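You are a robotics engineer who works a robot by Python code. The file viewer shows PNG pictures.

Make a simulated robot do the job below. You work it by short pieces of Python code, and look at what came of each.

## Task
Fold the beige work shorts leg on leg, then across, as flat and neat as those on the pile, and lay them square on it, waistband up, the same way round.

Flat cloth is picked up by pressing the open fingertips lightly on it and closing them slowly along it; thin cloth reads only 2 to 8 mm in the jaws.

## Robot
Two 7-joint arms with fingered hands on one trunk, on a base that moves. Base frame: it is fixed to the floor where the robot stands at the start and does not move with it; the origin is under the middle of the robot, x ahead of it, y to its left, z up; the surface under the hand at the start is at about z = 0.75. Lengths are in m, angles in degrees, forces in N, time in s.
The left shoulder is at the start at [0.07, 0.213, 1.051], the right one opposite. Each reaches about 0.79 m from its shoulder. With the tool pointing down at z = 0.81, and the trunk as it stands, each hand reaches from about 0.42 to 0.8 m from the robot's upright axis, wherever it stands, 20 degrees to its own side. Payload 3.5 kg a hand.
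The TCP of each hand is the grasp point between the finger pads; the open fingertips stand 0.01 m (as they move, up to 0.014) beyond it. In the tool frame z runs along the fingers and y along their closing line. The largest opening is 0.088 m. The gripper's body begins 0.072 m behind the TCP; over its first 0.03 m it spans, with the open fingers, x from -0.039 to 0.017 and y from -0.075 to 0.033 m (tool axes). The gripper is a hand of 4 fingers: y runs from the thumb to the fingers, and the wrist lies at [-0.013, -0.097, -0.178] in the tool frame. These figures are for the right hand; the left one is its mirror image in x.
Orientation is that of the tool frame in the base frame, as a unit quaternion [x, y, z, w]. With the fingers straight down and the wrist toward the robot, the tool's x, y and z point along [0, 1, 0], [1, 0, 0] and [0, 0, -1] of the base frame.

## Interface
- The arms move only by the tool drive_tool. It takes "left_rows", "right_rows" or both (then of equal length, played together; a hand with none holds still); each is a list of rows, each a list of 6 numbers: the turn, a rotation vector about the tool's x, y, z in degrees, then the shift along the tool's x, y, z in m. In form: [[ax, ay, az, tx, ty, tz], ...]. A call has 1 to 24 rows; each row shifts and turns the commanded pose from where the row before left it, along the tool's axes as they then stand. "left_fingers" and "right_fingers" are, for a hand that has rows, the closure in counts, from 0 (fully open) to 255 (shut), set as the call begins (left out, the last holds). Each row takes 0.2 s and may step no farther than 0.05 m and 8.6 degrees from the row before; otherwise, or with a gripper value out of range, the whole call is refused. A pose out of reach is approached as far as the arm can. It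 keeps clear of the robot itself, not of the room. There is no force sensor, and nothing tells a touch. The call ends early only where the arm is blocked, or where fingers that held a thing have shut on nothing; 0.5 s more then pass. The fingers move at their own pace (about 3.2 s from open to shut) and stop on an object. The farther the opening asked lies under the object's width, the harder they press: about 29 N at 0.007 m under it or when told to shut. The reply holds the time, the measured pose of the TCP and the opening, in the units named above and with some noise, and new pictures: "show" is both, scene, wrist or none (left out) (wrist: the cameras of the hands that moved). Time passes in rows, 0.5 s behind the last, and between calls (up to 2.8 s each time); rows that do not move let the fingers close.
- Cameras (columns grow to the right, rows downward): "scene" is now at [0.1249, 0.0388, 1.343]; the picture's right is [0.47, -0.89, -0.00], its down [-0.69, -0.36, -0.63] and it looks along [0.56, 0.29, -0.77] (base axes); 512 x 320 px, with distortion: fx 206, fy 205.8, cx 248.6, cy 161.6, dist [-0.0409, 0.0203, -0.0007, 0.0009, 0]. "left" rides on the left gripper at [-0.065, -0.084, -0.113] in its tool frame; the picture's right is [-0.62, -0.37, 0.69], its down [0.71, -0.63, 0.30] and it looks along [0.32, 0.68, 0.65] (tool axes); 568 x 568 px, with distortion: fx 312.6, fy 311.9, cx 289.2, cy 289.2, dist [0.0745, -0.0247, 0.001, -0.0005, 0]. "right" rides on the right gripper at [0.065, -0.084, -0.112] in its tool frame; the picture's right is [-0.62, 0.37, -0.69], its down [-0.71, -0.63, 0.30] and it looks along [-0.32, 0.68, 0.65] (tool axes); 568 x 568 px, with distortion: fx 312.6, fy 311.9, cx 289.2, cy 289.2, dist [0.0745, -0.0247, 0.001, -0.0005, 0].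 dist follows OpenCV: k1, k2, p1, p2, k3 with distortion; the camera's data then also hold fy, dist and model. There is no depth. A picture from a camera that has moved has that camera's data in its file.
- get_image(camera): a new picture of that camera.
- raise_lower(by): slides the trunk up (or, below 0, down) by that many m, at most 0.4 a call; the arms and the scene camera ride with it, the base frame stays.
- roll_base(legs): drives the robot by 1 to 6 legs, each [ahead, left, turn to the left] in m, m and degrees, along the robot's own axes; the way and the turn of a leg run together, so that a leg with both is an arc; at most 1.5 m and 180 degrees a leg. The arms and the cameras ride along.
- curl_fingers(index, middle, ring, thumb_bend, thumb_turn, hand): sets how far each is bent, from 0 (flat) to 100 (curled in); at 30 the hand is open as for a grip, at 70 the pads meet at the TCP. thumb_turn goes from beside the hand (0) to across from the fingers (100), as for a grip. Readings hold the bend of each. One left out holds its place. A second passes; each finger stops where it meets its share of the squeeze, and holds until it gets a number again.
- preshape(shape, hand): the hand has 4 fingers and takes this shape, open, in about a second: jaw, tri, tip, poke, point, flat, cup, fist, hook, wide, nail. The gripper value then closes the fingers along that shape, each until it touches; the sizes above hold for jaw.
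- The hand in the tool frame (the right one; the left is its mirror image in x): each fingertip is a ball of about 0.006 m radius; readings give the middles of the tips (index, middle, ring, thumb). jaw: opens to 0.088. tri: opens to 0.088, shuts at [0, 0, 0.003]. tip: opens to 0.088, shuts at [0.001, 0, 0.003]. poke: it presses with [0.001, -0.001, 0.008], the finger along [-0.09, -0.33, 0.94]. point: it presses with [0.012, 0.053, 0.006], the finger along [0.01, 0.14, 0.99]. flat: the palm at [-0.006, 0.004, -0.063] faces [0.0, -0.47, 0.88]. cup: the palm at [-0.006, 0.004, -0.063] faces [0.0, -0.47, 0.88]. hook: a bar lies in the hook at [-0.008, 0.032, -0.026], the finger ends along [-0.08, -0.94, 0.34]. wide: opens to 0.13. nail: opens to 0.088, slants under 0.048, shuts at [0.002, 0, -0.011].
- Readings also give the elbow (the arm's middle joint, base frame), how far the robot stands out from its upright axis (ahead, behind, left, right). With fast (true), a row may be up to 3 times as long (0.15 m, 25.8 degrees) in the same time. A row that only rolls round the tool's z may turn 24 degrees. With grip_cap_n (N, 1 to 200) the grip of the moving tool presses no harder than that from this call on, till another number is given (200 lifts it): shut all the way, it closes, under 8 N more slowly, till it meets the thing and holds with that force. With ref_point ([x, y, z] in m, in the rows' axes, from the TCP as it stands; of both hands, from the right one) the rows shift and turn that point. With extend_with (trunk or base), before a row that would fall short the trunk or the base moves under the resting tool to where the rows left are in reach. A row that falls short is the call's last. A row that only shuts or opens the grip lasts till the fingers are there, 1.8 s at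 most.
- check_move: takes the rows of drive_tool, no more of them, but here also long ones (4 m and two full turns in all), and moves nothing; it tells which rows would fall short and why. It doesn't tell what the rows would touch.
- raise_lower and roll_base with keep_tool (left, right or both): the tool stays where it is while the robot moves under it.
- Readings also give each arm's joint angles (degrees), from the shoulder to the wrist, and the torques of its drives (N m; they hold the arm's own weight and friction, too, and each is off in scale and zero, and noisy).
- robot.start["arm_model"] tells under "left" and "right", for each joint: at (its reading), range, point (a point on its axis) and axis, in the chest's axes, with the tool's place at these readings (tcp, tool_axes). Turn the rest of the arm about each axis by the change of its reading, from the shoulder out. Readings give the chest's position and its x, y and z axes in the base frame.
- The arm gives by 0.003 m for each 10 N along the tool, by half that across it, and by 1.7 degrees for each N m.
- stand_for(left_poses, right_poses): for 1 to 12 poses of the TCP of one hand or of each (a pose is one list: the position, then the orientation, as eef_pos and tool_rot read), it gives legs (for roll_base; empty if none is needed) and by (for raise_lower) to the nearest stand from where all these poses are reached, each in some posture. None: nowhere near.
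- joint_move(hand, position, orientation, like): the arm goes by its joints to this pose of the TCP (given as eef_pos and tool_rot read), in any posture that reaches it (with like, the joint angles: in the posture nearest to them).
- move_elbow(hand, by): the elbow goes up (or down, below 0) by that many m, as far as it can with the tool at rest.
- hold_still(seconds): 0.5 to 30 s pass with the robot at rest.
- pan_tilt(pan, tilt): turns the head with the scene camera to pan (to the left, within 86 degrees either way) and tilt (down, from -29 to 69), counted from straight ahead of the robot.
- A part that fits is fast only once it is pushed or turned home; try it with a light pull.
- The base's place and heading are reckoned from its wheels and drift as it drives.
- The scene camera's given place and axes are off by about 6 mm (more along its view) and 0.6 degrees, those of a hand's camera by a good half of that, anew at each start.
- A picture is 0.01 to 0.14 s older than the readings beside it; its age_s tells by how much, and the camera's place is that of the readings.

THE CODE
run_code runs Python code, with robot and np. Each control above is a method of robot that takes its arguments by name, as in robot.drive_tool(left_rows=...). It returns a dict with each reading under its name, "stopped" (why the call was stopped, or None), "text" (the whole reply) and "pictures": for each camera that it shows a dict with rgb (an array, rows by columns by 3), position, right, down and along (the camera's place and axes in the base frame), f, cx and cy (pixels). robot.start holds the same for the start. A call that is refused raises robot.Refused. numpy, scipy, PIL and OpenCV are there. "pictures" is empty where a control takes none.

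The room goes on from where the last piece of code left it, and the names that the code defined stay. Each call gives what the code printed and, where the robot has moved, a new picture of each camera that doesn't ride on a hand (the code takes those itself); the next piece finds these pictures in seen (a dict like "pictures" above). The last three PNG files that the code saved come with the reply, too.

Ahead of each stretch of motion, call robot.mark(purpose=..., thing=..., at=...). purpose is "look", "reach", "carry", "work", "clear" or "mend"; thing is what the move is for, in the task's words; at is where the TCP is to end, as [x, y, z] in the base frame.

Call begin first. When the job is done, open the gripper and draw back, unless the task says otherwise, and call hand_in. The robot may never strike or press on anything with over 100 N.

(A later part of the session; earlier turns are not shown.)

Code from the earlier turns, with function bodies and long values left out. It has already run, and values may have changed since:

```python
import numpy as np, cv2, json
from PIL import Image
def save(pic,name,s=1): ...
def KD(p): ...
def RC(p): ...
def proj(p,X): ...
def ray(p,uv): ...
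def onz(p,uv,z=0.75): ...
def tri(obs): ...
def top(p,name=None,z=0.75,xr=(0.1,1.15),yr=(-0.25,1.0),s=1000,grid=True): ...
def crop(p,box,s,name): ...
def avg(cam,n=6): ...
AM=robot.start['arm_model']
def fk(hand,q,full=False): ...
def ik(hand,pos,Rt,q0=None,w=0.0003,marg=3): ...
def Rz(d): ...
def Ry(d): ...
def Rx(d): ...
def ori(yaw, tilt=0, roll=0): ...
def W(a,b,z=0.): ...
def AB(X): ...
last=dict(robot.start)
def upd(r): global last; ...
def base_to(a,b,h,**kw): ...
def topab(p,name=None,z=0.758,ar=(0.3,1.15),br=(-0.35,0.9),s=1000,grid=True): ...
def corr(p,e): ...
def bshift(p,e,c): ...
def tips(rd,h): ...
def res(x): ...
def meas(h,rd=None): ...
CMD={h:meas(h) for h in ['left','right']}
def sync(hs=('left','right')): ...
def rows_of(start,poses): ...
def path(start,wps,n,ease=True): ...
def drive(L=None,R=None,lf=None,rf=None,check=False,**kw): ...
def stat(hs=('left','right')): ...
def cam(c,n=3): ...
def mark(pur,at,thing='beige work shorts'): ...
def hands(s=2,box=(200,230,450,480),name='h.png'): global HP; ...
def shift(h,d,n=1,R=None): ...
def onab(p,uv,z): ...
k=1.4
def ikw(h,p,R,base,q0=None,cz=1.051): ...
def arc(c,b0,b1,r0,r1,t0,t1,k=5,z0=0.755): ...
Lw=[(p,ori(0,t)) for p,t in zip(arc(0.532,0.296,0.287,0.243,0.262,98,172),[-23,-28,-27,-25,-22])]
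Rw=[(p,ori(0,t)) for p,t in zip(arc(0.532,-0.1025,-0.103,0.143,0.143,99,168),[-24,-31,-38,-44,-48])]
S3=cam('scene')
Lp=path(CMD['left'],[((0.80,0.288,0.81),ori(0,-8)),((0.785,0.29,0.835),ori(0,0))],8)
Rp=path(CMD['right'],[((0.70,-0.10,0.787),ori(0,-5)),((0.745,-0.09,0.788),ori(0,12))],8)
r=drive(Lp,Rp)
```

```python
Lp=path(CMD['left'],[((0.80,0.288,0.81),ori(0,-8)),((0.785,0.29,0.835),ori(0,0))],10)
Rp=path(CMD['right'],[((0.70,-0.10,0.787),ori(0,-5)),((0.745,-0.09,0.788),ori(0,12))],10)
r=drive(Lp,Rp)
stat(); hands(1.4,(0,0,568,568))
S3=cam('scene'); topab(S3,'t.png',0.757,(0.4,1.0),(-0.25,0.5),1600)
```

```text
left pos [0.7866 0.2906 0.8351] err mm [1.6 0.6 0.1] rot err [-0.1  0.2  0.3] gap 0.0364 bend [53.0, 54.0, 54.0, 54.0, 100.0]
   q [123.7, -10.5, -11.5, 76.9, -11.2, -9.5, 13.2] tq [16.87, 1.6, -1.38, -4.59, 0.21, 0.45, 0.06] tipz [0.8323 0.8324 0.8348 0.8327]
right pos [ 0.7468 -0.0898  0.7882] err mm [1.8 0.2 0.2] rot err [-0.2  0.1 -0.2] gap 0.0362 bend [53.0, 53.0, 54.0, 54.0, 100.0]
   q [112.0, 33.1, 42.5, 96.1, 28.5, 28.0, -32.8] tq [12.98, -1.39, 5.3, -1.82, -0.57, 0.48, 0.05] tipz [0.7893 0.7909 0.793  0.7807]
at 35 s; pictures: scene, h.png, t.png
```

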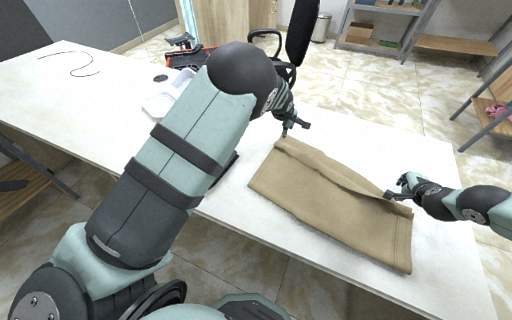

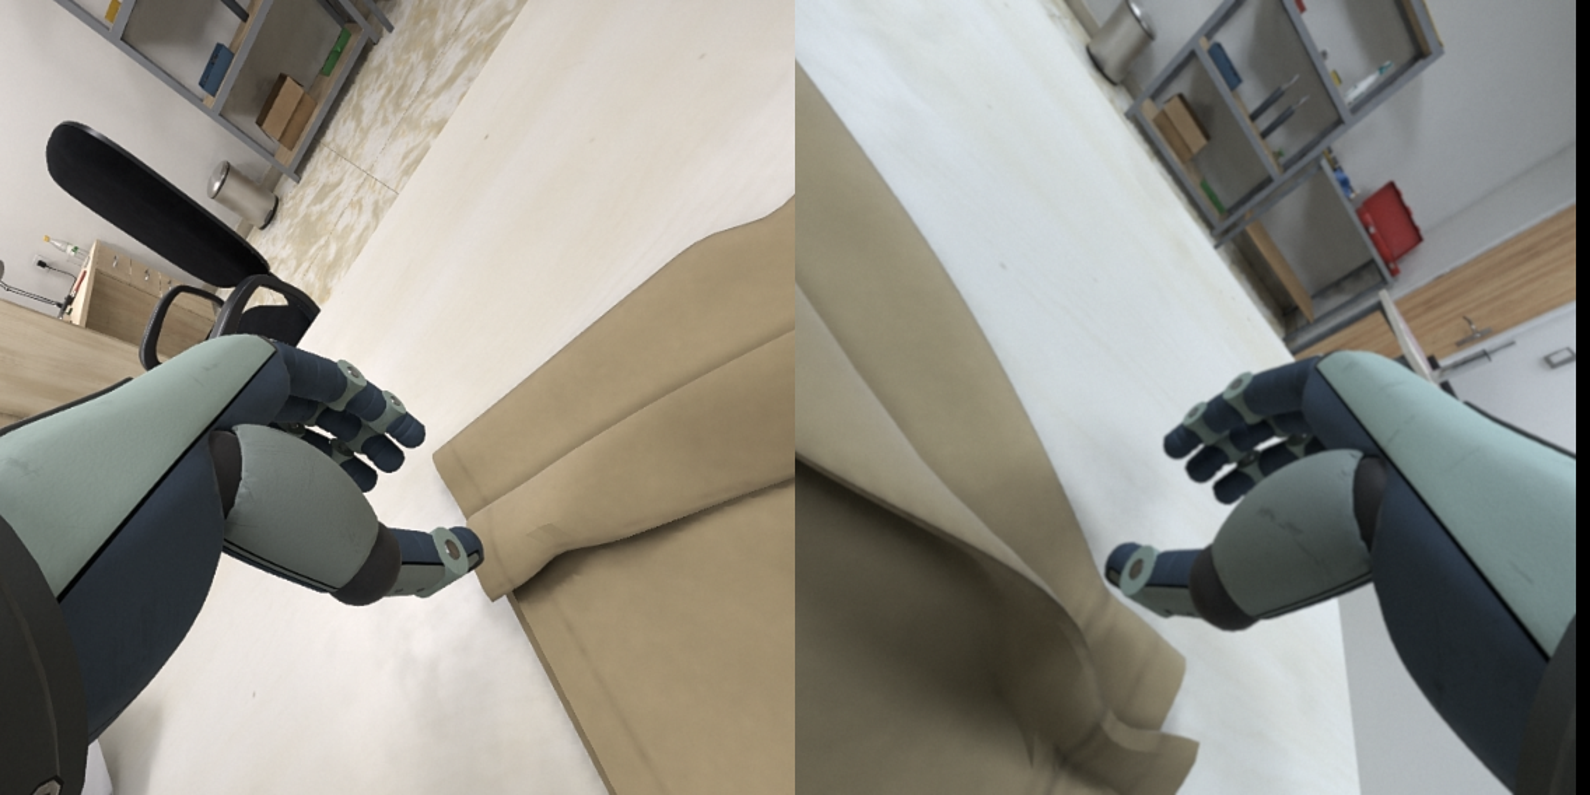

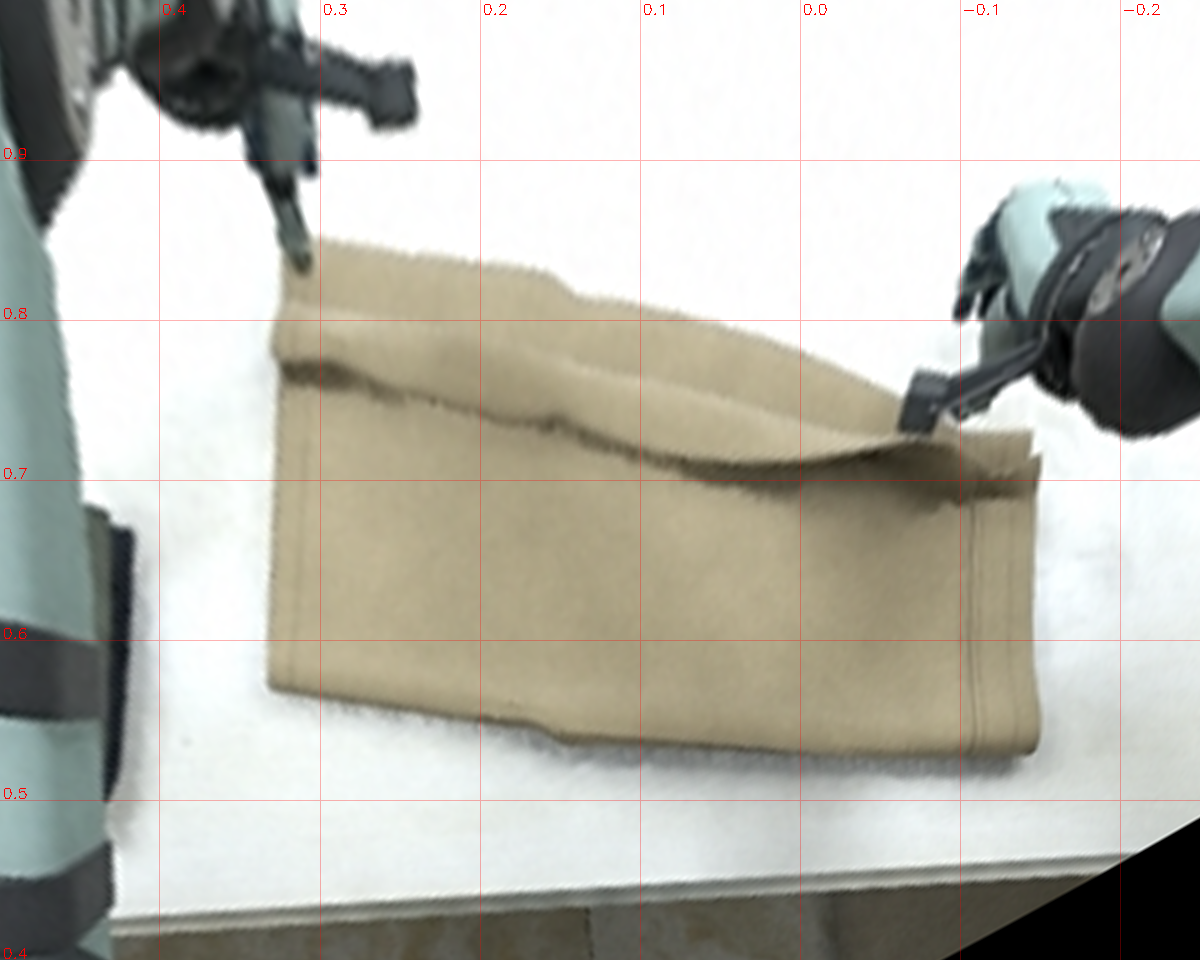

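```python
def auto_n(*pairs,vmax=0.042,wmax=7.5,nmin=3):
    for n in range(nmin,25):
        ok=True
        for h,w in pairs:
            rw=np.array(rows_of(CMD[h],path(CMD[h],w,n)))
            if np.linalg.norm(rw[:,3:],axis=1).max()>vmax or np.linalg.norm(rw[:,:3],axis=1).max()>wmax: ok=False
        if ok: return n
    return 24
def go(Lw=None,Rw=None,lf=None,rf=None,vmax=0.042,nmin=3,chk=True,**kw):
    n=auto_n(*[(h,w) for h,w in (('left',Lw),('right',Rw)) if w is not None],vmax=vmax,nmin=nmin)
    Lp=path(CMD['left'],Lw,n) if Lw is not None else None
    Rp=path(CMD['right'],Rw,n) if Rw is not None else None
    if chk:
        a={}
        if Lp: a['left_rows']=rows_of(CMD['left'],Lp)
        if Rp: a['right_rows']=rows_of(CMD['right'],Rp)
        t=robot.check_move(**a)['text']
        if 'every row is in reach' not in t: raise RuntimeError(t)
    return drive(Lp,Rp,lf,rf,**kw)
def th_pose(p,R,gap): # TCP pose that puts the thumb tip centre at p
    return (np.array(p)-R@np.array([0,-(gap/2+0.0062),0.002]),R)
def look(z=0.757,ar=(0.4,1.0),br=(-0.25,0.5),s=1600):
    global S3
    hands(1.4,(0,0,568,568)); S3=cam('scene'); topab(S3,'t.png',z,ar,br,s)
G=0.07
OL,OR_=ori(-8,24),ori(-5,24)
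Lw=[th_pose((0.73,0.288,0.81),ori(-6,18),G),th_pose((0.722,0.29,0.766),OL,G)]
Rw=[((0.735,-0.07,0.835),ori(0,15)),th_pose((0.655,0.01,0.82),ori(-4,22),G),th_pose((0.648,0.02,0.767),OR_,G)]
mark('mend',Lw[-1][0])
r=go(Lw,Rw,lf=54,rf=54,vmax=0.035)
stat(); look()
```

```text
left pos [0.7602 0.2862 0.784 ] err mm [ 1.7  1.3 -0.6] rot err [-0.2  0.  -0. ] gap 0.0698 bend [39.0, 39.0, 39.0, 38.0, 98.0]
   q [118.7, -9.1, -10.1, 97.2, -14.1, 40.0, 0.3] tq [15.32, 1.41, -0.95, -3.47, 0.11, 0.55, 0.08] tipz [0.7969 0.7987 0.8    0.7643]
right pos [0.6867 0.0181 0.7863] err mm [2.  1.3 0.7] rot err [0.2 0.1 0. ] gap 0.0707 bend [38.0, 38.0, 38.0, 38.0, 99.0]
   q [107.0, 12.8, 49.9, 108.3, 60.9, 55.2, 11.5] tq [13.27, 1.66, 4.12, -0.67, 0.09, 0.67, 0.03] tipz [0.7991 0.8    0.8031 0.7669]
at 38 s; pictures: scene, h.png, t.png
```

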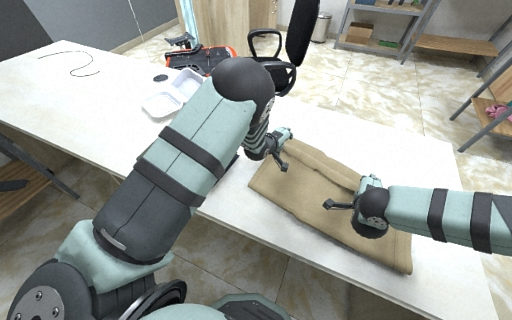

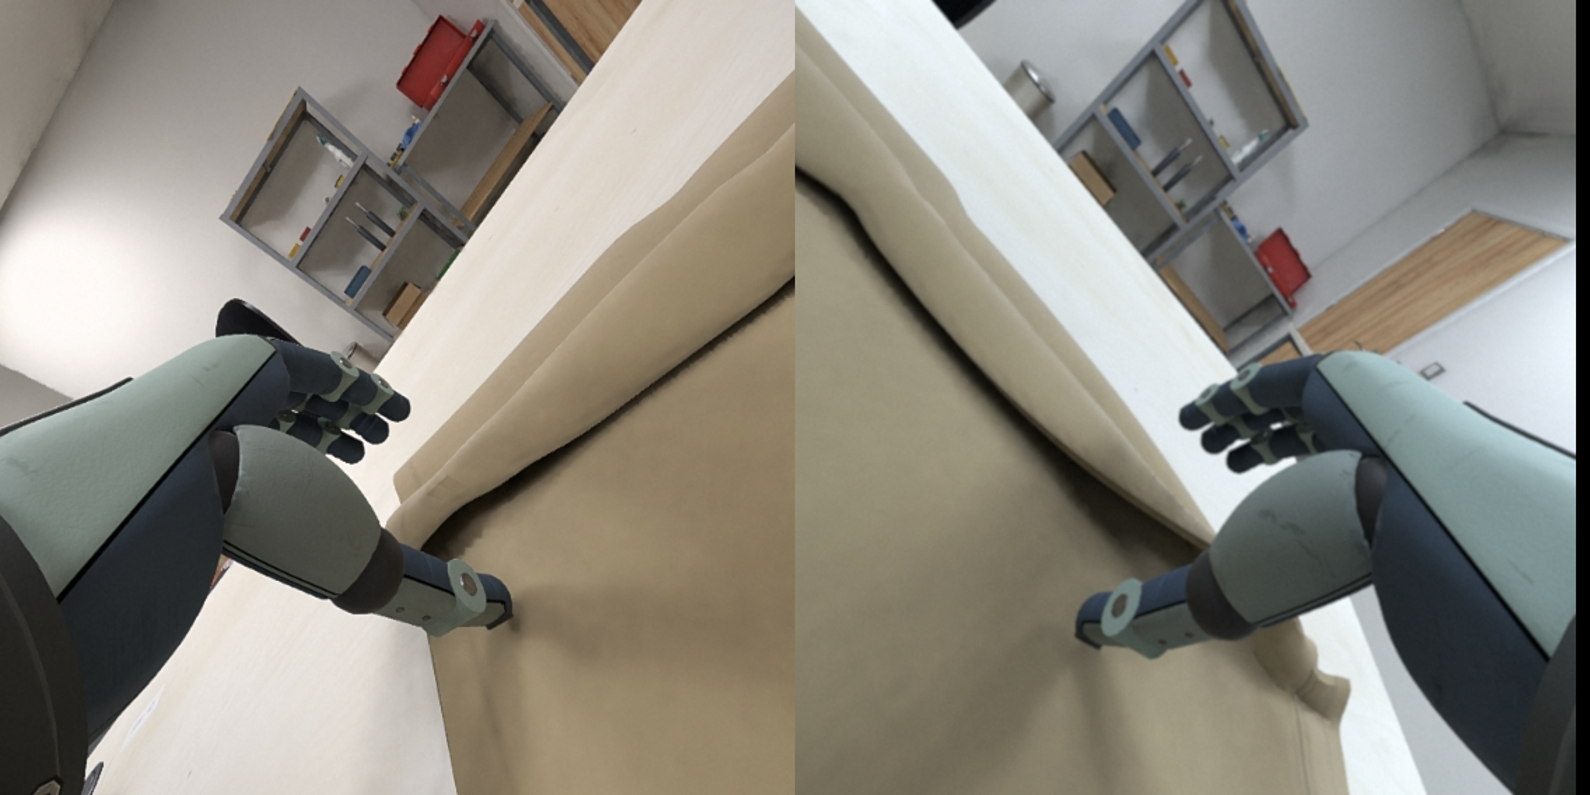

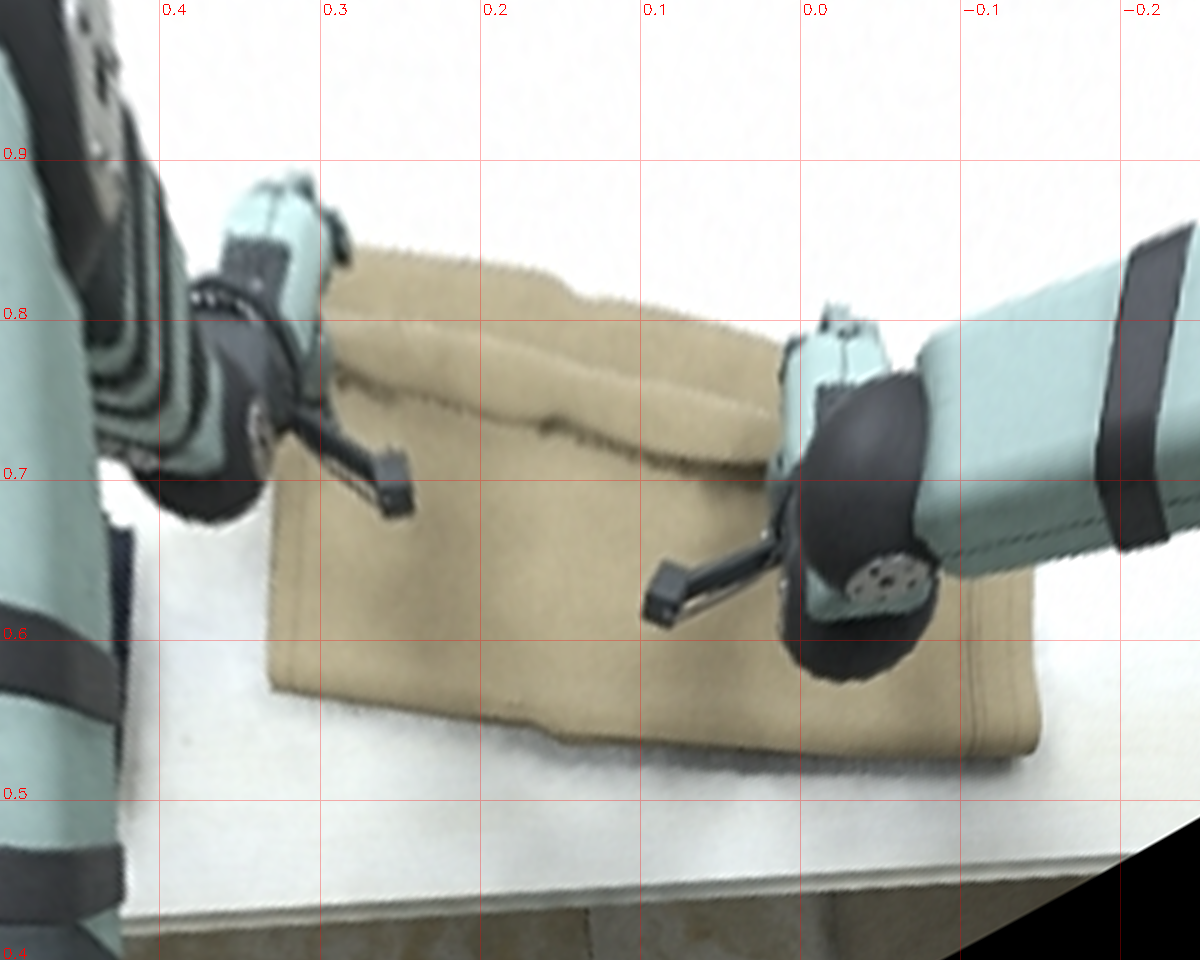

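```python
Lw=[th_pose((0.795,0.281,0.7675),OL,G)]
Rw=[th_pose((0.735,0.010,0.7675),OR_,G)]
mark('mend',Lw[-1][0])
r=go(Lw,Rw,vmax=0.016)
stat(); look()
```

```text
left pos [0.8341 0.2765 0.7861] err mm [2.6 0.6 0. ] rot err [-0.2  0.  -0. ] gap 0.0698 bend [39.0, 39.0, 39.0, 38.0, 98.0]
   q [111.1, -7.6, -9.3, 75.2, -10.3, 25.9, 3.6] tq [17.17, 0.25, -0.7, -4.38, 0.17, 0.56, 0.08] tipz [0.799  0.8008 0.8021 0.7664]
right pos [0.7734 0.0073 0.7868] err mm [1.8 0.5 0.7] rot err [0.1 0.1 0.2] gap 0.0709 bend [38.0, 38.0, 38.0, 38.0, 99.0]
   q [107.5, 11.4, 42.1, 89.3, 36.9, 43.0, -9.7] tq [14.43, 0.88, 4.84, -2.18, -0.2, 0.68, 0.08] tipz [0.7996 0.8005 0.8036 0.7674]
at 41 s; pictures: scene, h.png, t.png
```

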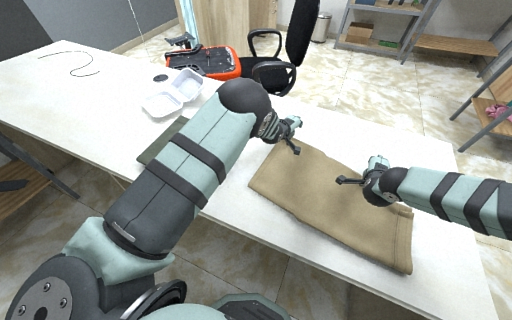

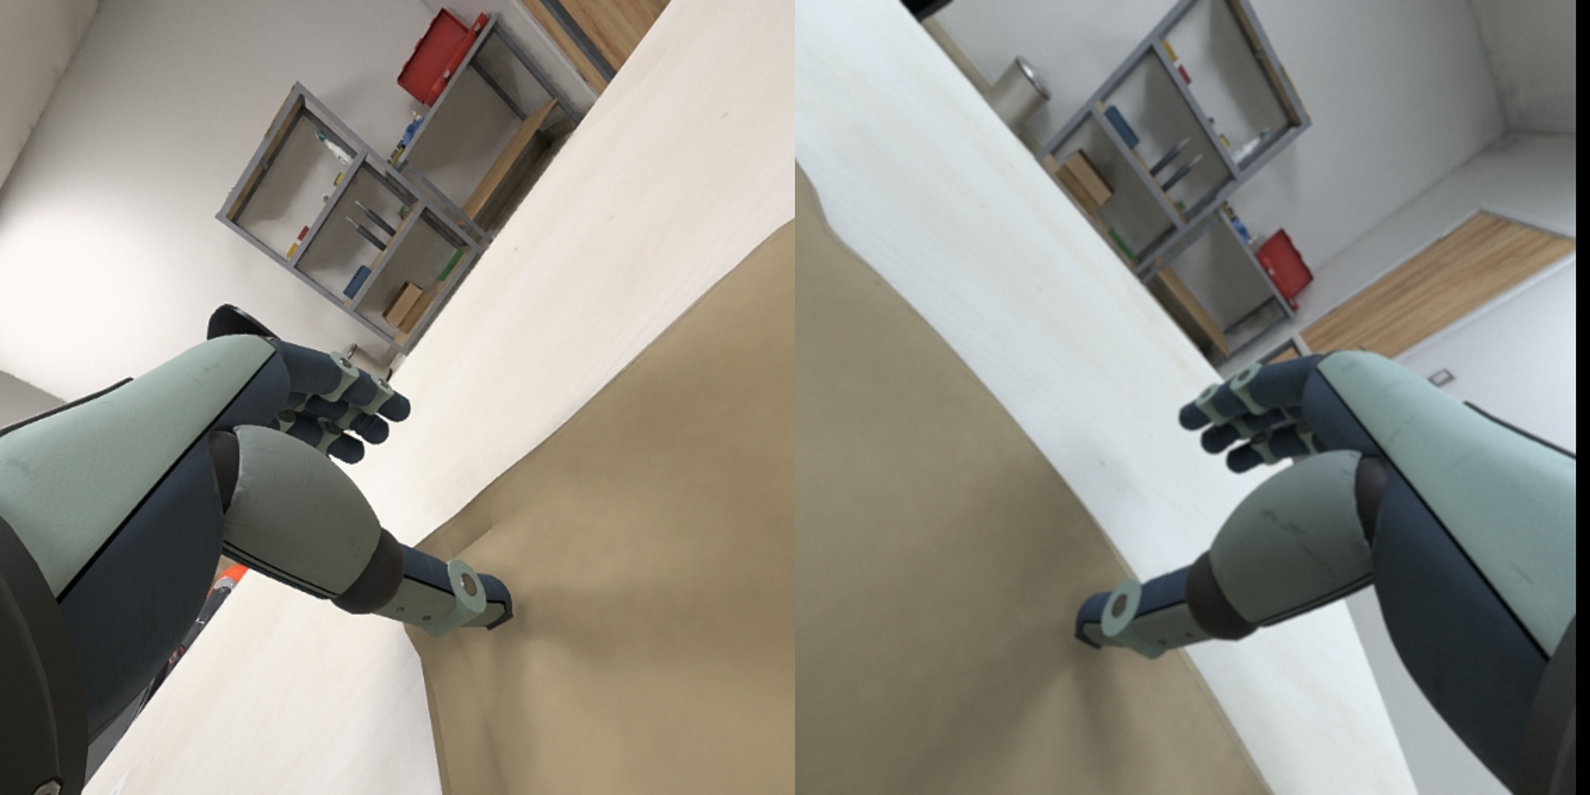

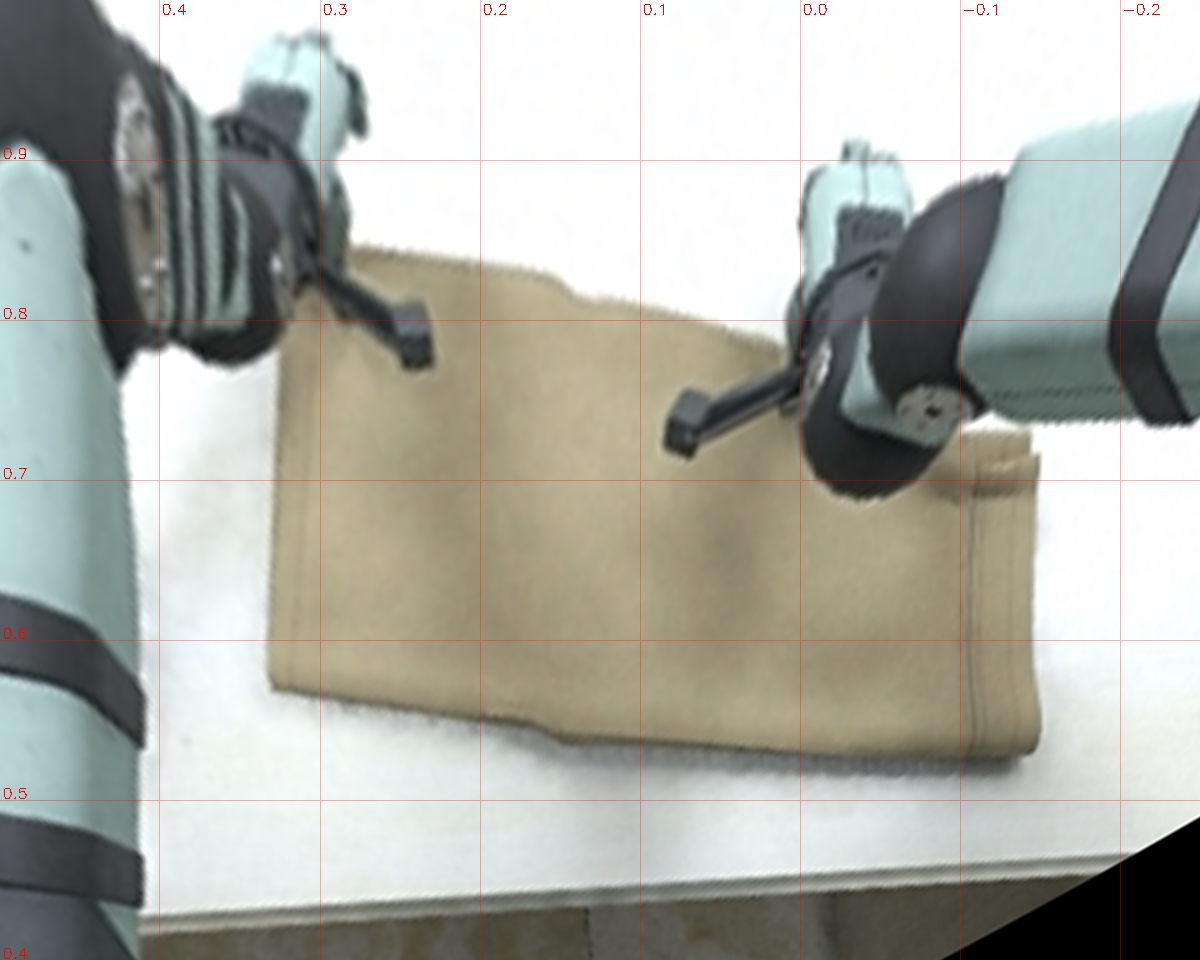

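```python
Lw=[(CMD['left'][0]+np.array([-0.005,0,0.045]),ori(-12,18)),((0.62,0.17,0.88),ori(-60,0))]
Rw=[(CMD['right'][0]+np.array([-0.005,-0.01,0.04]),ori(-3,20)),th_pose((0.655,-0.112,0.81),ori(0,15),G)]
mark('mend',Rw[-1][0])
r=go(Lw,Rw,lf=112)
stat(); look()
```

```text
left pos [0.622  0.1698 0.8802] err mm [ 2.  -0.2  0.2] rot err [-0.   0.2  0.2] gap 0.0497 bend [48.0, 48.0, 47.0, 47.0, 100.0]
   q [143.1, -8.7, -2.9, 105.6, -39.1, -10.1, -38.6] tq [12.82, 1.87, -0.46, -4.19, -0.67, 0.37, 0.06] tipz [0.8778 0.8766 0.8806 0.8777]
right pos [ 0.6964 -0.1112  0.823 ] err mm [2.1 0.8 0.4] rot err [0.1 0.1 0.1] gap 0.0709 bend [38.0, 38.0, 38.0, 38.0, 99.0]
   q [125.6, 38.8, 32.0, 113.1, 25.4, 34.0, -29.9] tq [11.87, -3.0, 4.96, -1.59, -0.51, 0.55, 0.1] tipz [0.8296 0.8305 0.8338 0.8097]
at 44 s; pictures: scene, h.png, t.png
```

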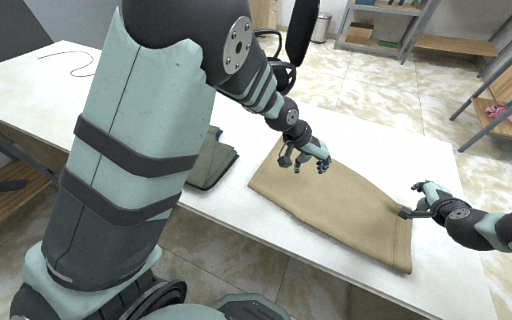

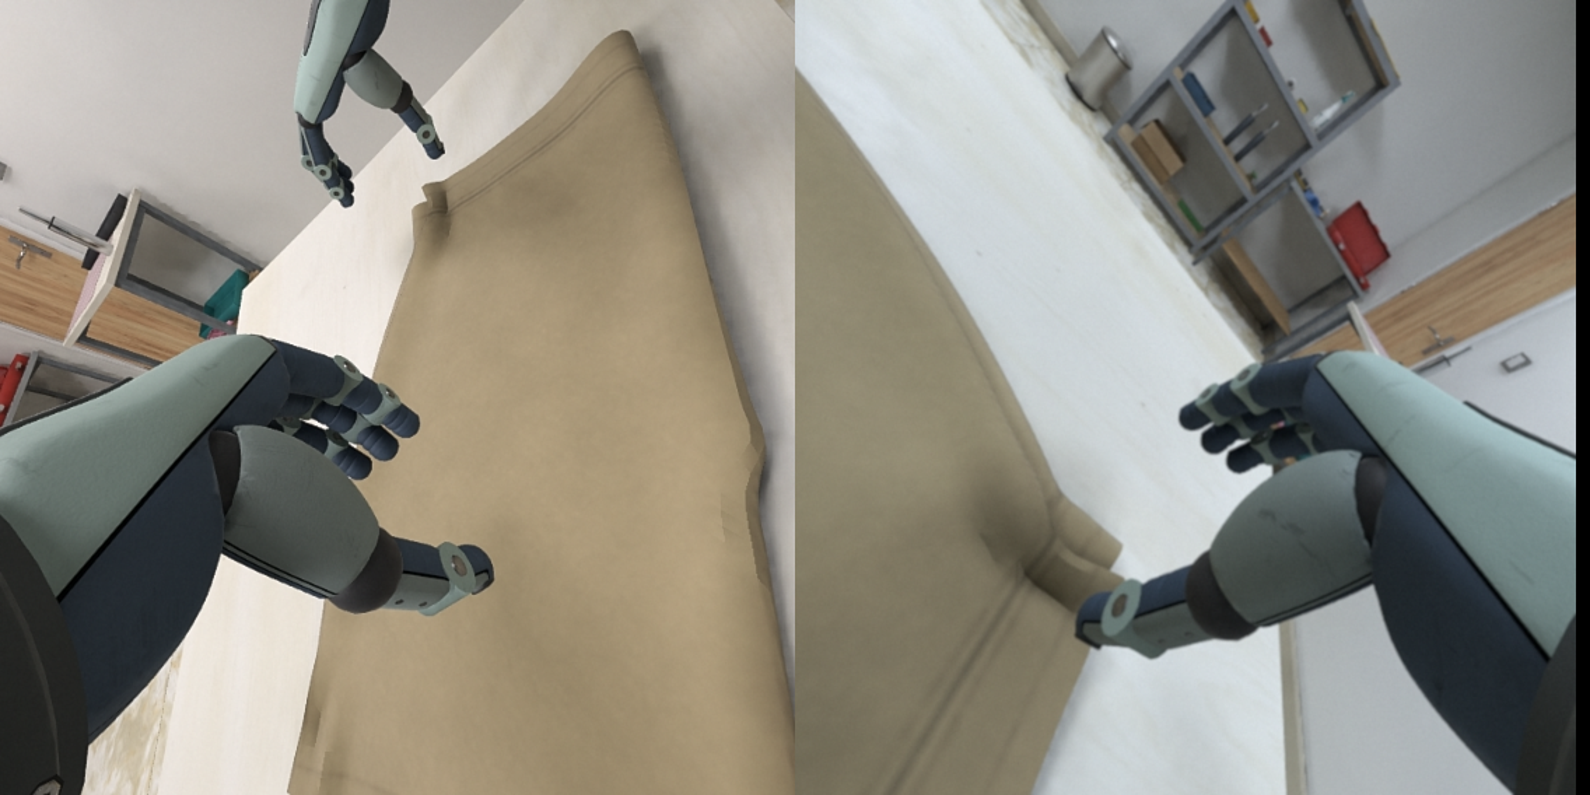

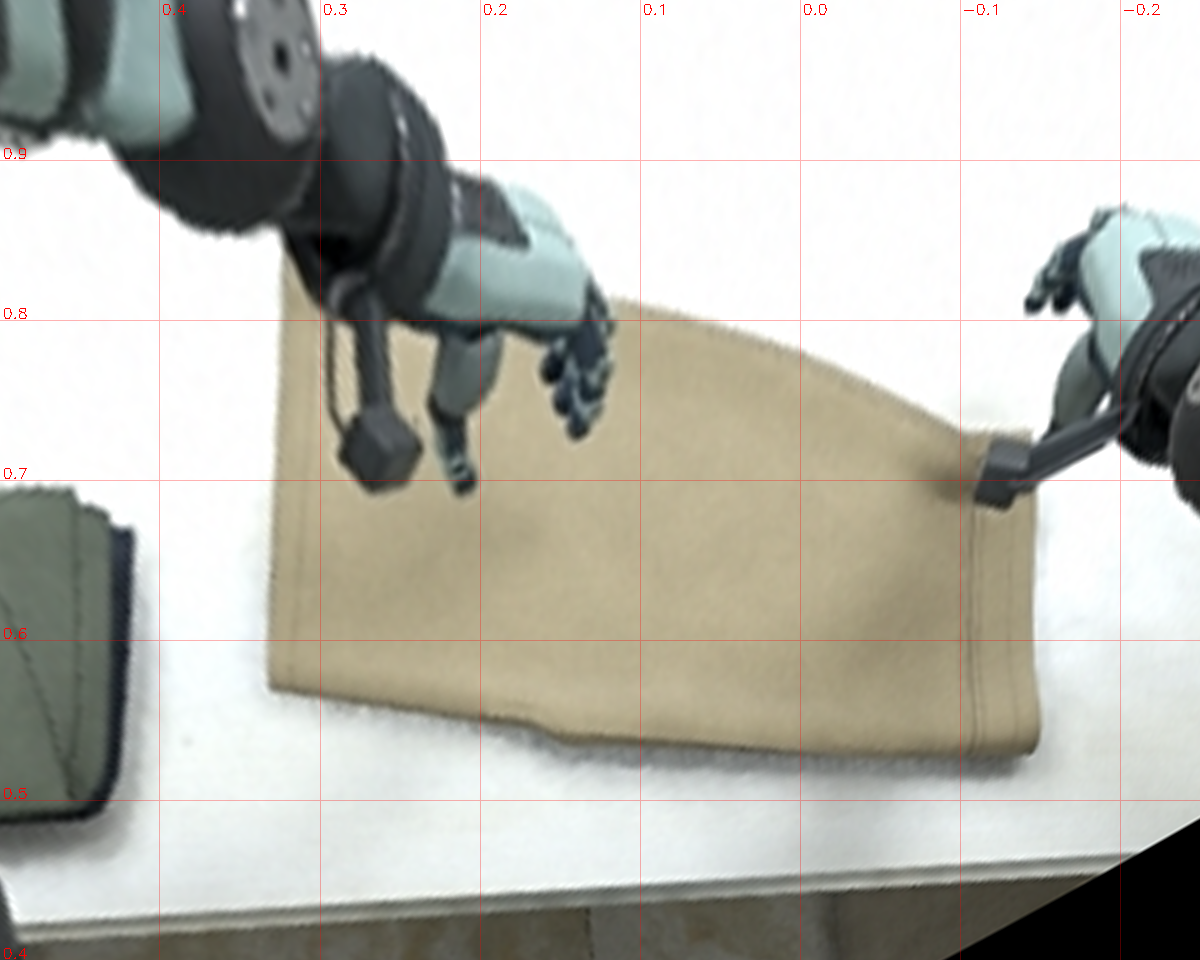

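```python
crop(HP['left'],(270,100,370,200),8,'a.png')
crop(HP['right'],(120,330,270,480),6,'b.png')
crop(HP['left'],(400,0,500,100),8,'c.png')
```

```text
at 44 s; pictures: a.png, b.png, c.png
```

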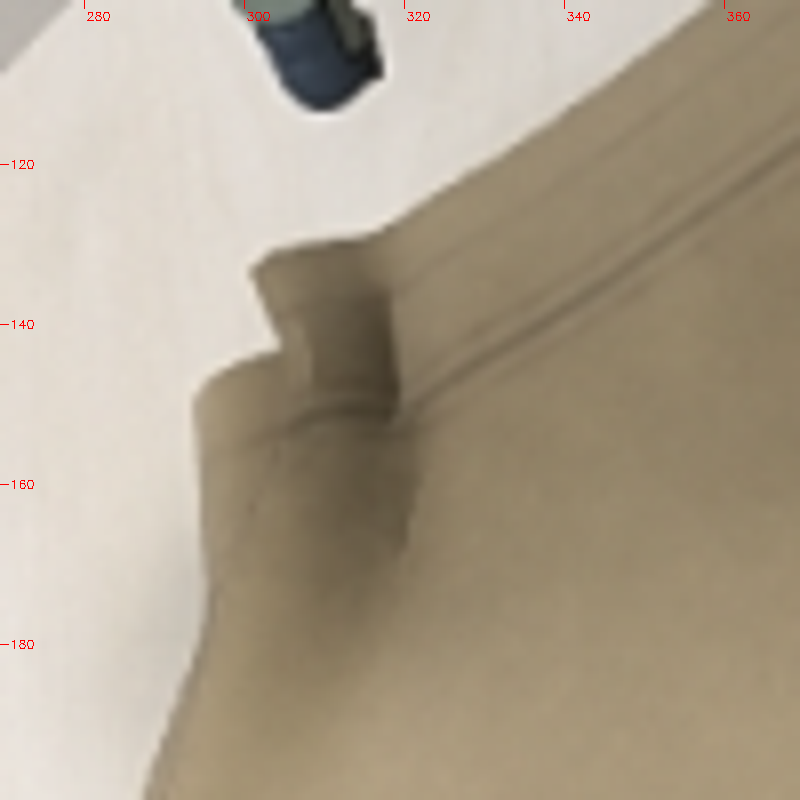

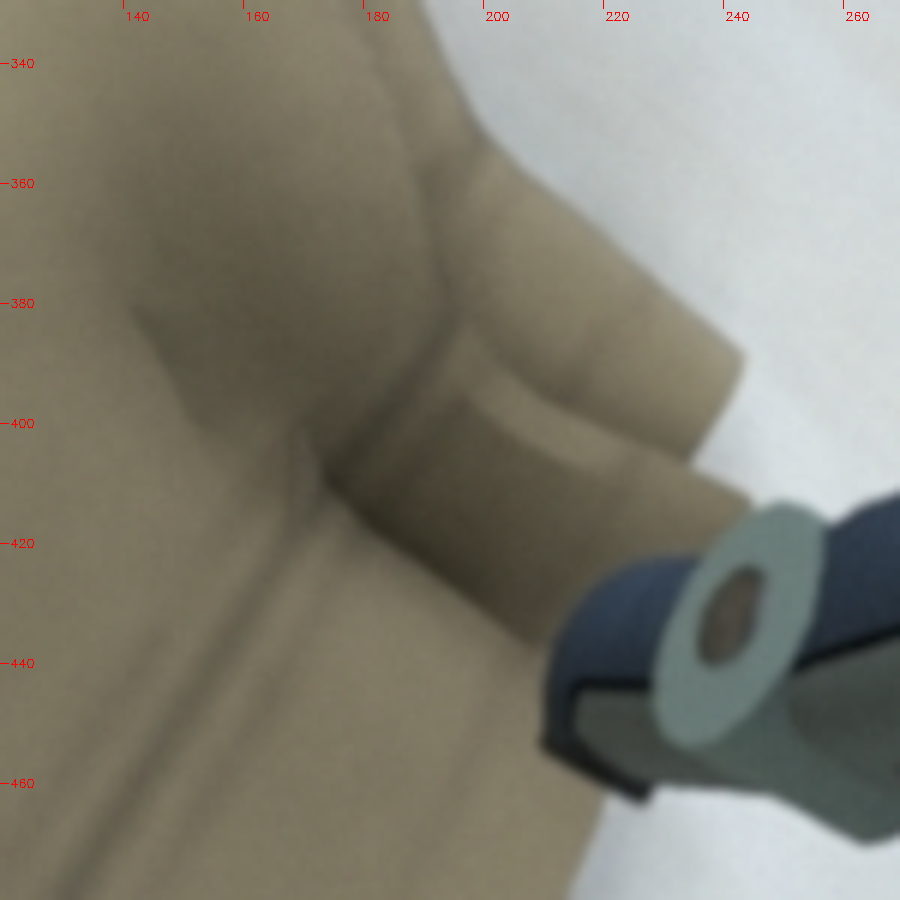

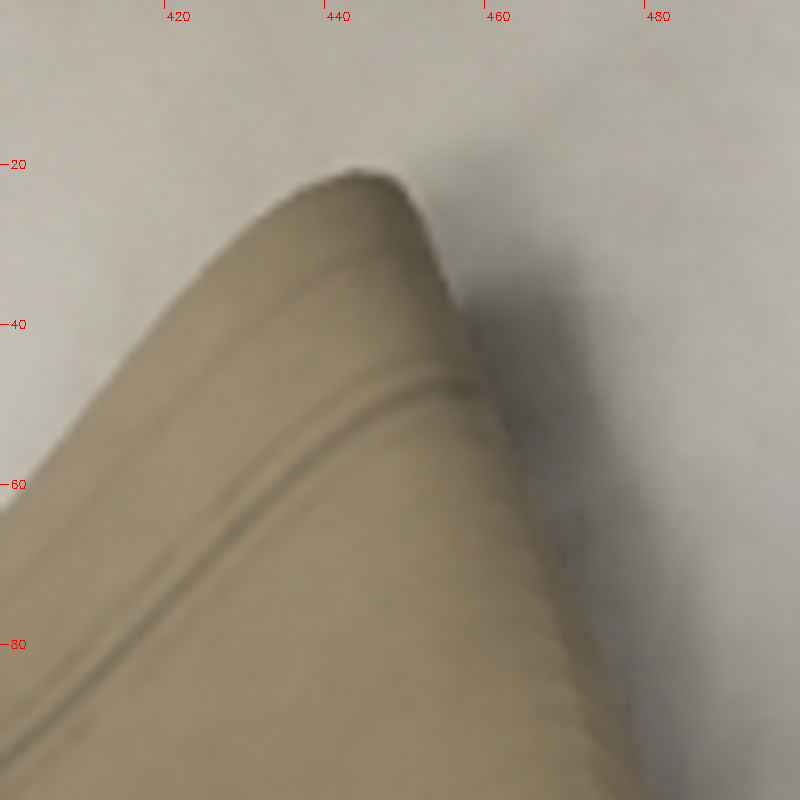

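```python
def T(*o): X,e=tri(o); return AB(X),np.round(e,4)
print('upper corner',T((HP['left'],(301,133)),(HP['right'],(245,413))))
print('lower corner',T((HP['left'],(294,149)),(HP['right'],(243.5,389))))
print('kink base',T((HP['left'],(319,151)),(HP['right'],(174,409))))
def px_of(p,ab): return proj(p,W(*ab))[0]
s_corner=px_of(S3,(0.53,-0.149,0.757))
print('loop corner',T((HP['left'],(448,22)),(S3,s_corner)))
def feas(h,p,R,base,q0=None):
    best=None
    for qq in ([last[h+'_joint angles']] if q0 is None else [q0]):
        q,e,an=ikw(h,p,R,base,qq)
    return q,e,an
def rep(h,poses,base):
    q=None;s=''
    for p,R in poses:
        q,e,an=feas(h,p,R,base,q); s+=(' ok(%d)'%q[3] if e<0.002 and an<1 else ' X%.3f'%e)
    return s
for base in [(0.119,0.118,0),(0.15,0.2,0),(0.15,0.12,15),(0.15,0.05,25),(0.15,0.28,0),(0.17,0.2,20)]:
    Ls=[((0.555,-0.12,0.758),ori(-90,-15)),((0.555,0.0,0.93),ori(-90,-15)),((0.555,0.11,0.96),ori(-90,0)),((0.555,0.22,0.93),ori(-90,15)),((0.555,0.33,0.78),ori(-90,28))]
    Rs=[((0.675,-0.12,0.758),ori(90,15)),((0.675,0.0,0.93),ori(90,15)),((0.675,0.11,0.96),ori(90,0)),((0.675,0.22,0.93),ori(90,-15)),((0.675,0.33,0.78),ori(90,-25))]
    print(base,'L',rep('left',Ls,base),'| R',rep('right',Rs,base))
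```

```text
upper corner (array([ 0.6978, -0.1387,  0.7816]), array([0.0021, 0.0021]))
lower corner (array([ 0.7211, -0.1404,  0.769 ]), array([0.0022, 0.0022]))
kink base (array([ 0.6812, -0.1049,  0.7692]), array([0.0017, 0.0017]))
loop corner (array([ 0.5268, -0.1442,  0.7681]), array([0.002, 0.002]))
(0.119, 0.118, 0) L  X0.019 ok(68) ok(96) ok(106) ok(89) | R  ok(54) ok(74) ok(68) ok(39) X0.050
(0.15, 0.2, 0) L  X0.048 ok(60) ok(98) ok(115) ok(106) | R  ok(52) ok(80) ok(83) ok(71) X0.016
(0.15, 0.12, 15) L  X0.053 X0.004 ok(93) ok(102) ok(87) | R  ok(81) ok(99) ok(96) ok(79) X0.005
(0.15, 0.05, 25) L  X0.049 X0.003 ok(86) ok(88) ok(64) | R  ok(95) ok(109) ok(101) ok(80) ok(32)
(0.15, 0.28, 0) L  X0.089 X0.029 ok(85) ok(111) ok(109) | R  ok(20) ok(69) ok(81) ok(78) ok(57)
(0.17, 0.2, 20) L  X0.102 X0.044 ok(83) ok(101) ok(93) | R  ok(74) ok(100) ok(107) ok(101) ok(80)
at 44 s; pictures: none, as the robot has not moved
```

```python
base=(0.119,0.118,0.2)
for yw in [-90,-75,-60]:
    for tl_ in [-10,0,10]:
        q,e,an=ikw('left',(0.553,-0.12,0.758),ori(yw,tl_),base); print(yw,tl_,q.round(0),round(e,4))
print('stage3')
def multi(h,p,R,base):
    out=None
    for q0 in [last[h+'_joint angles'],AM[h]['at']]:
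        q,e,an=ikw(h,p,R,base,q0)
        if out is None or e<out[1]: out=(q,e,an)
    return out
for base in [(0.15,0.28,0),(0.15,0.2,10),(0.15,0.1,20),(0.15,0.0,30),(0.15,-0.1,40),(0.15,-0.15,50),(0.17,0.15,25)]:
    s=''
    for yw in [0,45,70,90]:
        q,e,an=multi('left',(0.565,0.125,0.758),ori(yw),base); s+=' L%d:%s'%(yw,'ok' if e<0.002 else '%.3f'%e)
    for yw in [70,90,120]:
        q,e,an=multi('right',(0.775,0.125,0.758),ori(yw),base); s+=' R%d:%s'%(yw,'ok(%d)'%q[3] if e<0.002 else '%.3f'%e)
    print(base,s)
```

```text
-90 -10 [  88.  -20.   80.   54.   51.  -10. -101.] 0.0111
-90 0 [ 99. -20.  56.  62.  19. -21. -78.] 0.0002
-90 10 [104. -20.  38.  69. -11. -15. -63.] 0.0
-75 -10 [ 85. -20.  86.  55.  56.   3. -91.] 0.0077
-75 0 [102. -20.  55.  69.  21.  -9. -62.] 0.0001
-75 10 [107. -20.  41.  78.  -2.   1. -53.] 0.0
-60 -10 [ 82. -20.  92.  57.  60.  15. -79.] 0.0069
-60 0 [100. -20.  61.  73.  31.   4. -51.] 0.0001
-60 10 [107. -20.  48.  83.  12.  14. -42.] 0.0
stage3
(0.15, 0.28, 0)  L0:0.006 L45:0.037 L70:0.049 L90:0.056 R70:ok(54) R90:ok(30) R120:0.018
(0.15, 0.2, 10)  L0:ok L45:0.030 L70:0.043 L90:0.050 R70:ok(70) R90:ok(55) R120:ok(13)
(0.15, 0.1, 20)  L0:ok L45:0.017 L70:0.031 L90:0.039 R70:ok(78) R90:ok(65) R120:ok(39)
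(0.15, 0.0, 30)  L0:ok L45:0.005 L70:0.020 L90:0.030 R70:ok(79) R90:ok(68) R120:ok(43)
(0.15, -0.1, 40)  L0:ok L45:ok L70:0.011 L90:0.023 R70:ok(76) R90:ok(65) R120:ok(38)
(0.15, -0.15, 50)  L0:ok L45:ok L70:0.013 L90:0.028 R70:ok(78) R90:ok(68) R120:ok(44)
(0.17, 0.15, 25)  L0:0.002 L45:0.036 L70:0.051 L90:0.060 R70:ok(92) R90:ok(81) R120:ok(64)
at 44 s; pictures: none, as the robot has not moved
```

```python
print(last['t'],CMD['right'][0],CMD['left'][0])
OS=ori(0,18)
Rw=[th_pose((0.664,-0.119,0.778),OS,G),th_pose((0.690,-0.120,0.773),OS,G),th_pose((0.712,-0.120,0.762),OS,G)]
mark('mend',Rw[-1][0])
r=go(None,Rw,vmax=0.016)
stat(['right'])
Rw=[(CMD['right'][0]+np.array([0.002,0,0.025]),ori(4,16)),((0.70,-0.125,0.825),ori(60,5)),((0.675,-0.122,0.81),ori(90,0))]
Lw=[((0.58,0.08,0.86),ori(-75,0)),((0.553,0.0,0.835),ori(-85,0))]
mark('reach',(0.675,-0.122,0.757))
r=go(Lw,Rw,lf=122,rf=122)
stat(); look()
```

```text
43.8 [ 0.6943 -0.112   0.8226] [0.62 0.17 0.88]
right pos [ 0.7522 -0.12    0.7776] err mm [ 1.6 -0.   1. ] rot err [-0.1  0.1  0. ] gap 0.0709 bend [38.0, 38.0, 38.0, 38.0, 99.0]
   q [113.3, 34.4, 31.8, 97.3, 13.6, 33.0, -36.9] tq [12.76, -2.05, 5.04, -1.77, -0.8, 0.42, 0.07] tipz [0.7863 0.7872 0.7906 0.7622]
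left pos [0.5553 0.0004 0.8355] err mm [2.3 0.4 0.5] rot err [ 0.1 -0.  -0.1] gap 0.0457 bend [49.0, 49.0, 49.0, 49.0, 100.0]
   q [132.0, -11.6, 28.9, 97.2, -17.8, -14.4, -52.1] tq [13.27, 5.26, 1.86, -3.49, -0.79, 0.24, 0.0] tipz [0.8326 0.8327 0.8355 0.8323]
right pos [ 0.6772 -0.1226  0.8102] err mm [ 2.2 -0.6  0.2] rot err [-0.  -0.1  0.1] gap 0.0457 bend [49.0, 49.0, 49.0, 51.0, 100.0]
   q [117.3, 29.8, 16.4, 71.2, -13.2, -56.2, -96.4] tq [14.41, -1.65, 3.38, -3.61, -0.78, 0.02, 0.11] tipz [0.8062 0.8076 0.8104 0.8077]
at 52 s; pictures: scene, h.png, t.png
```

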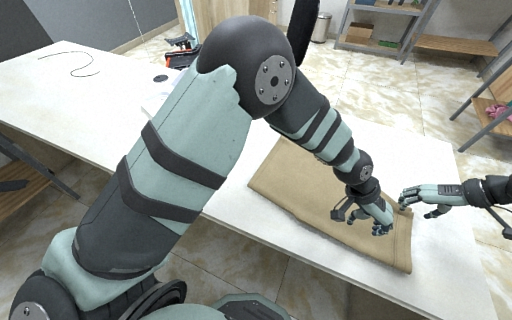

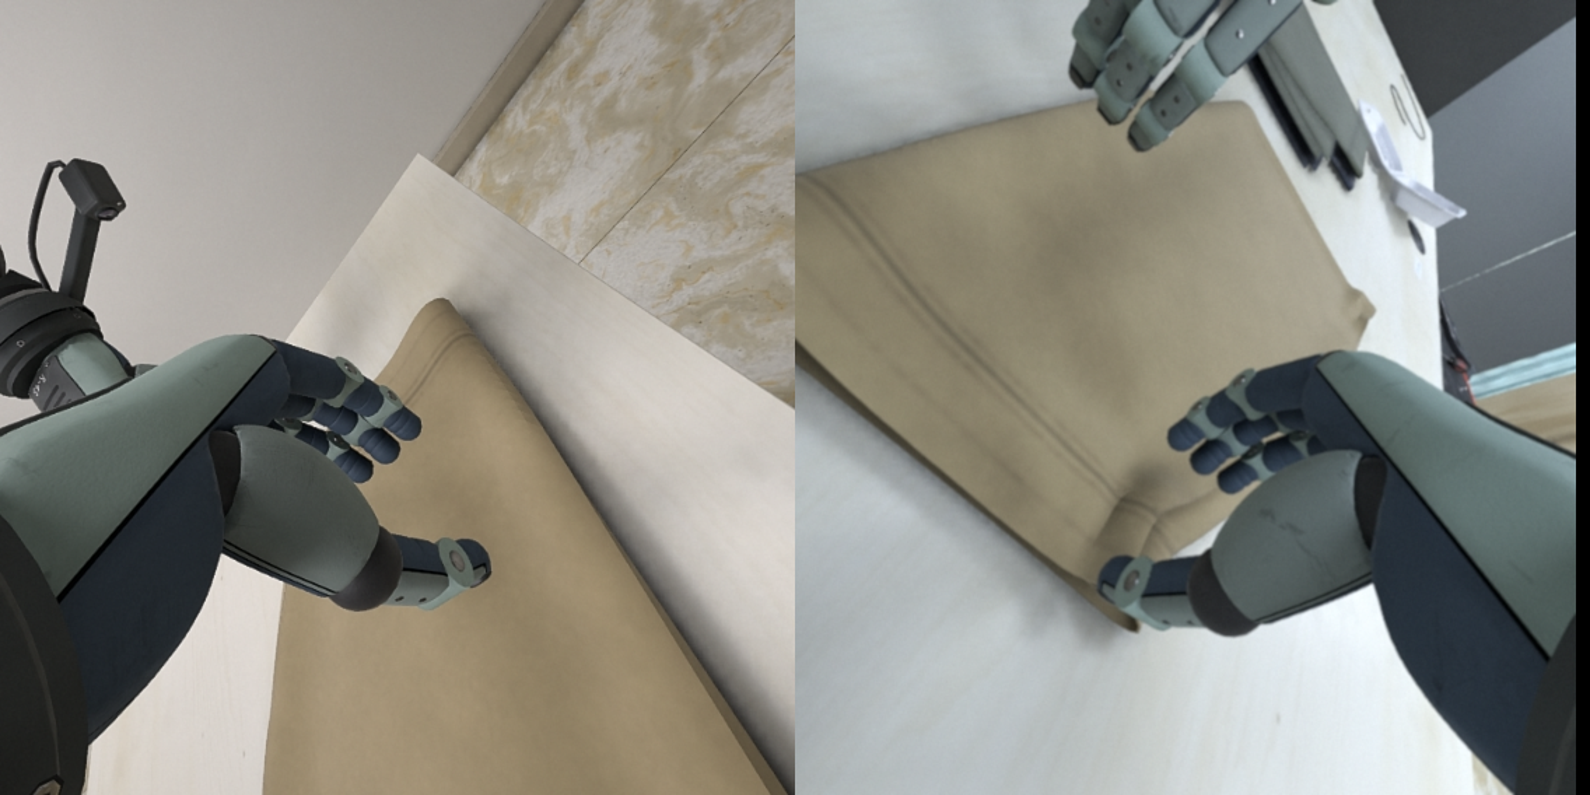

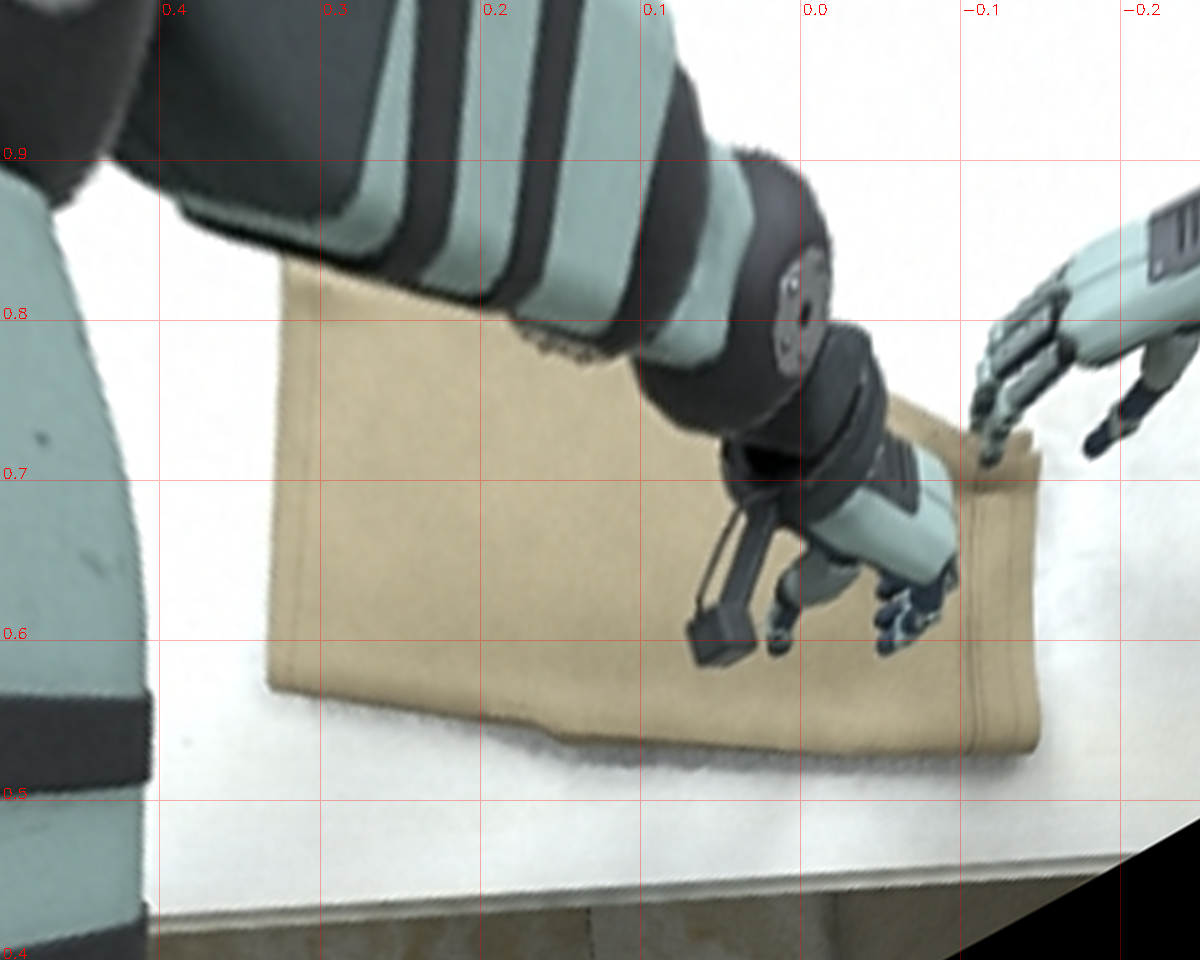

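```python
crop(HP['right'],(0,180,300,480),4,'a.png')
crop(HP['right'],(370,170,460,260),8,'b.png')
a=topab(HP['right'],None,0.752,(0.5,0.76),(-0.2,-0.04),3000); b=topab(HP['right'],None,0.762,(0.5,0.76),(-0.2,-0.04),3000); c=topab(HP['left'],None,0.765,(0.5,0.76),(-0.2,-0.04),3000)
Image.fromarray(np.hstack([a,b,c])).save('c.png')
```

```text
at 52 s; pictures: a.png, b.png, c.png
```

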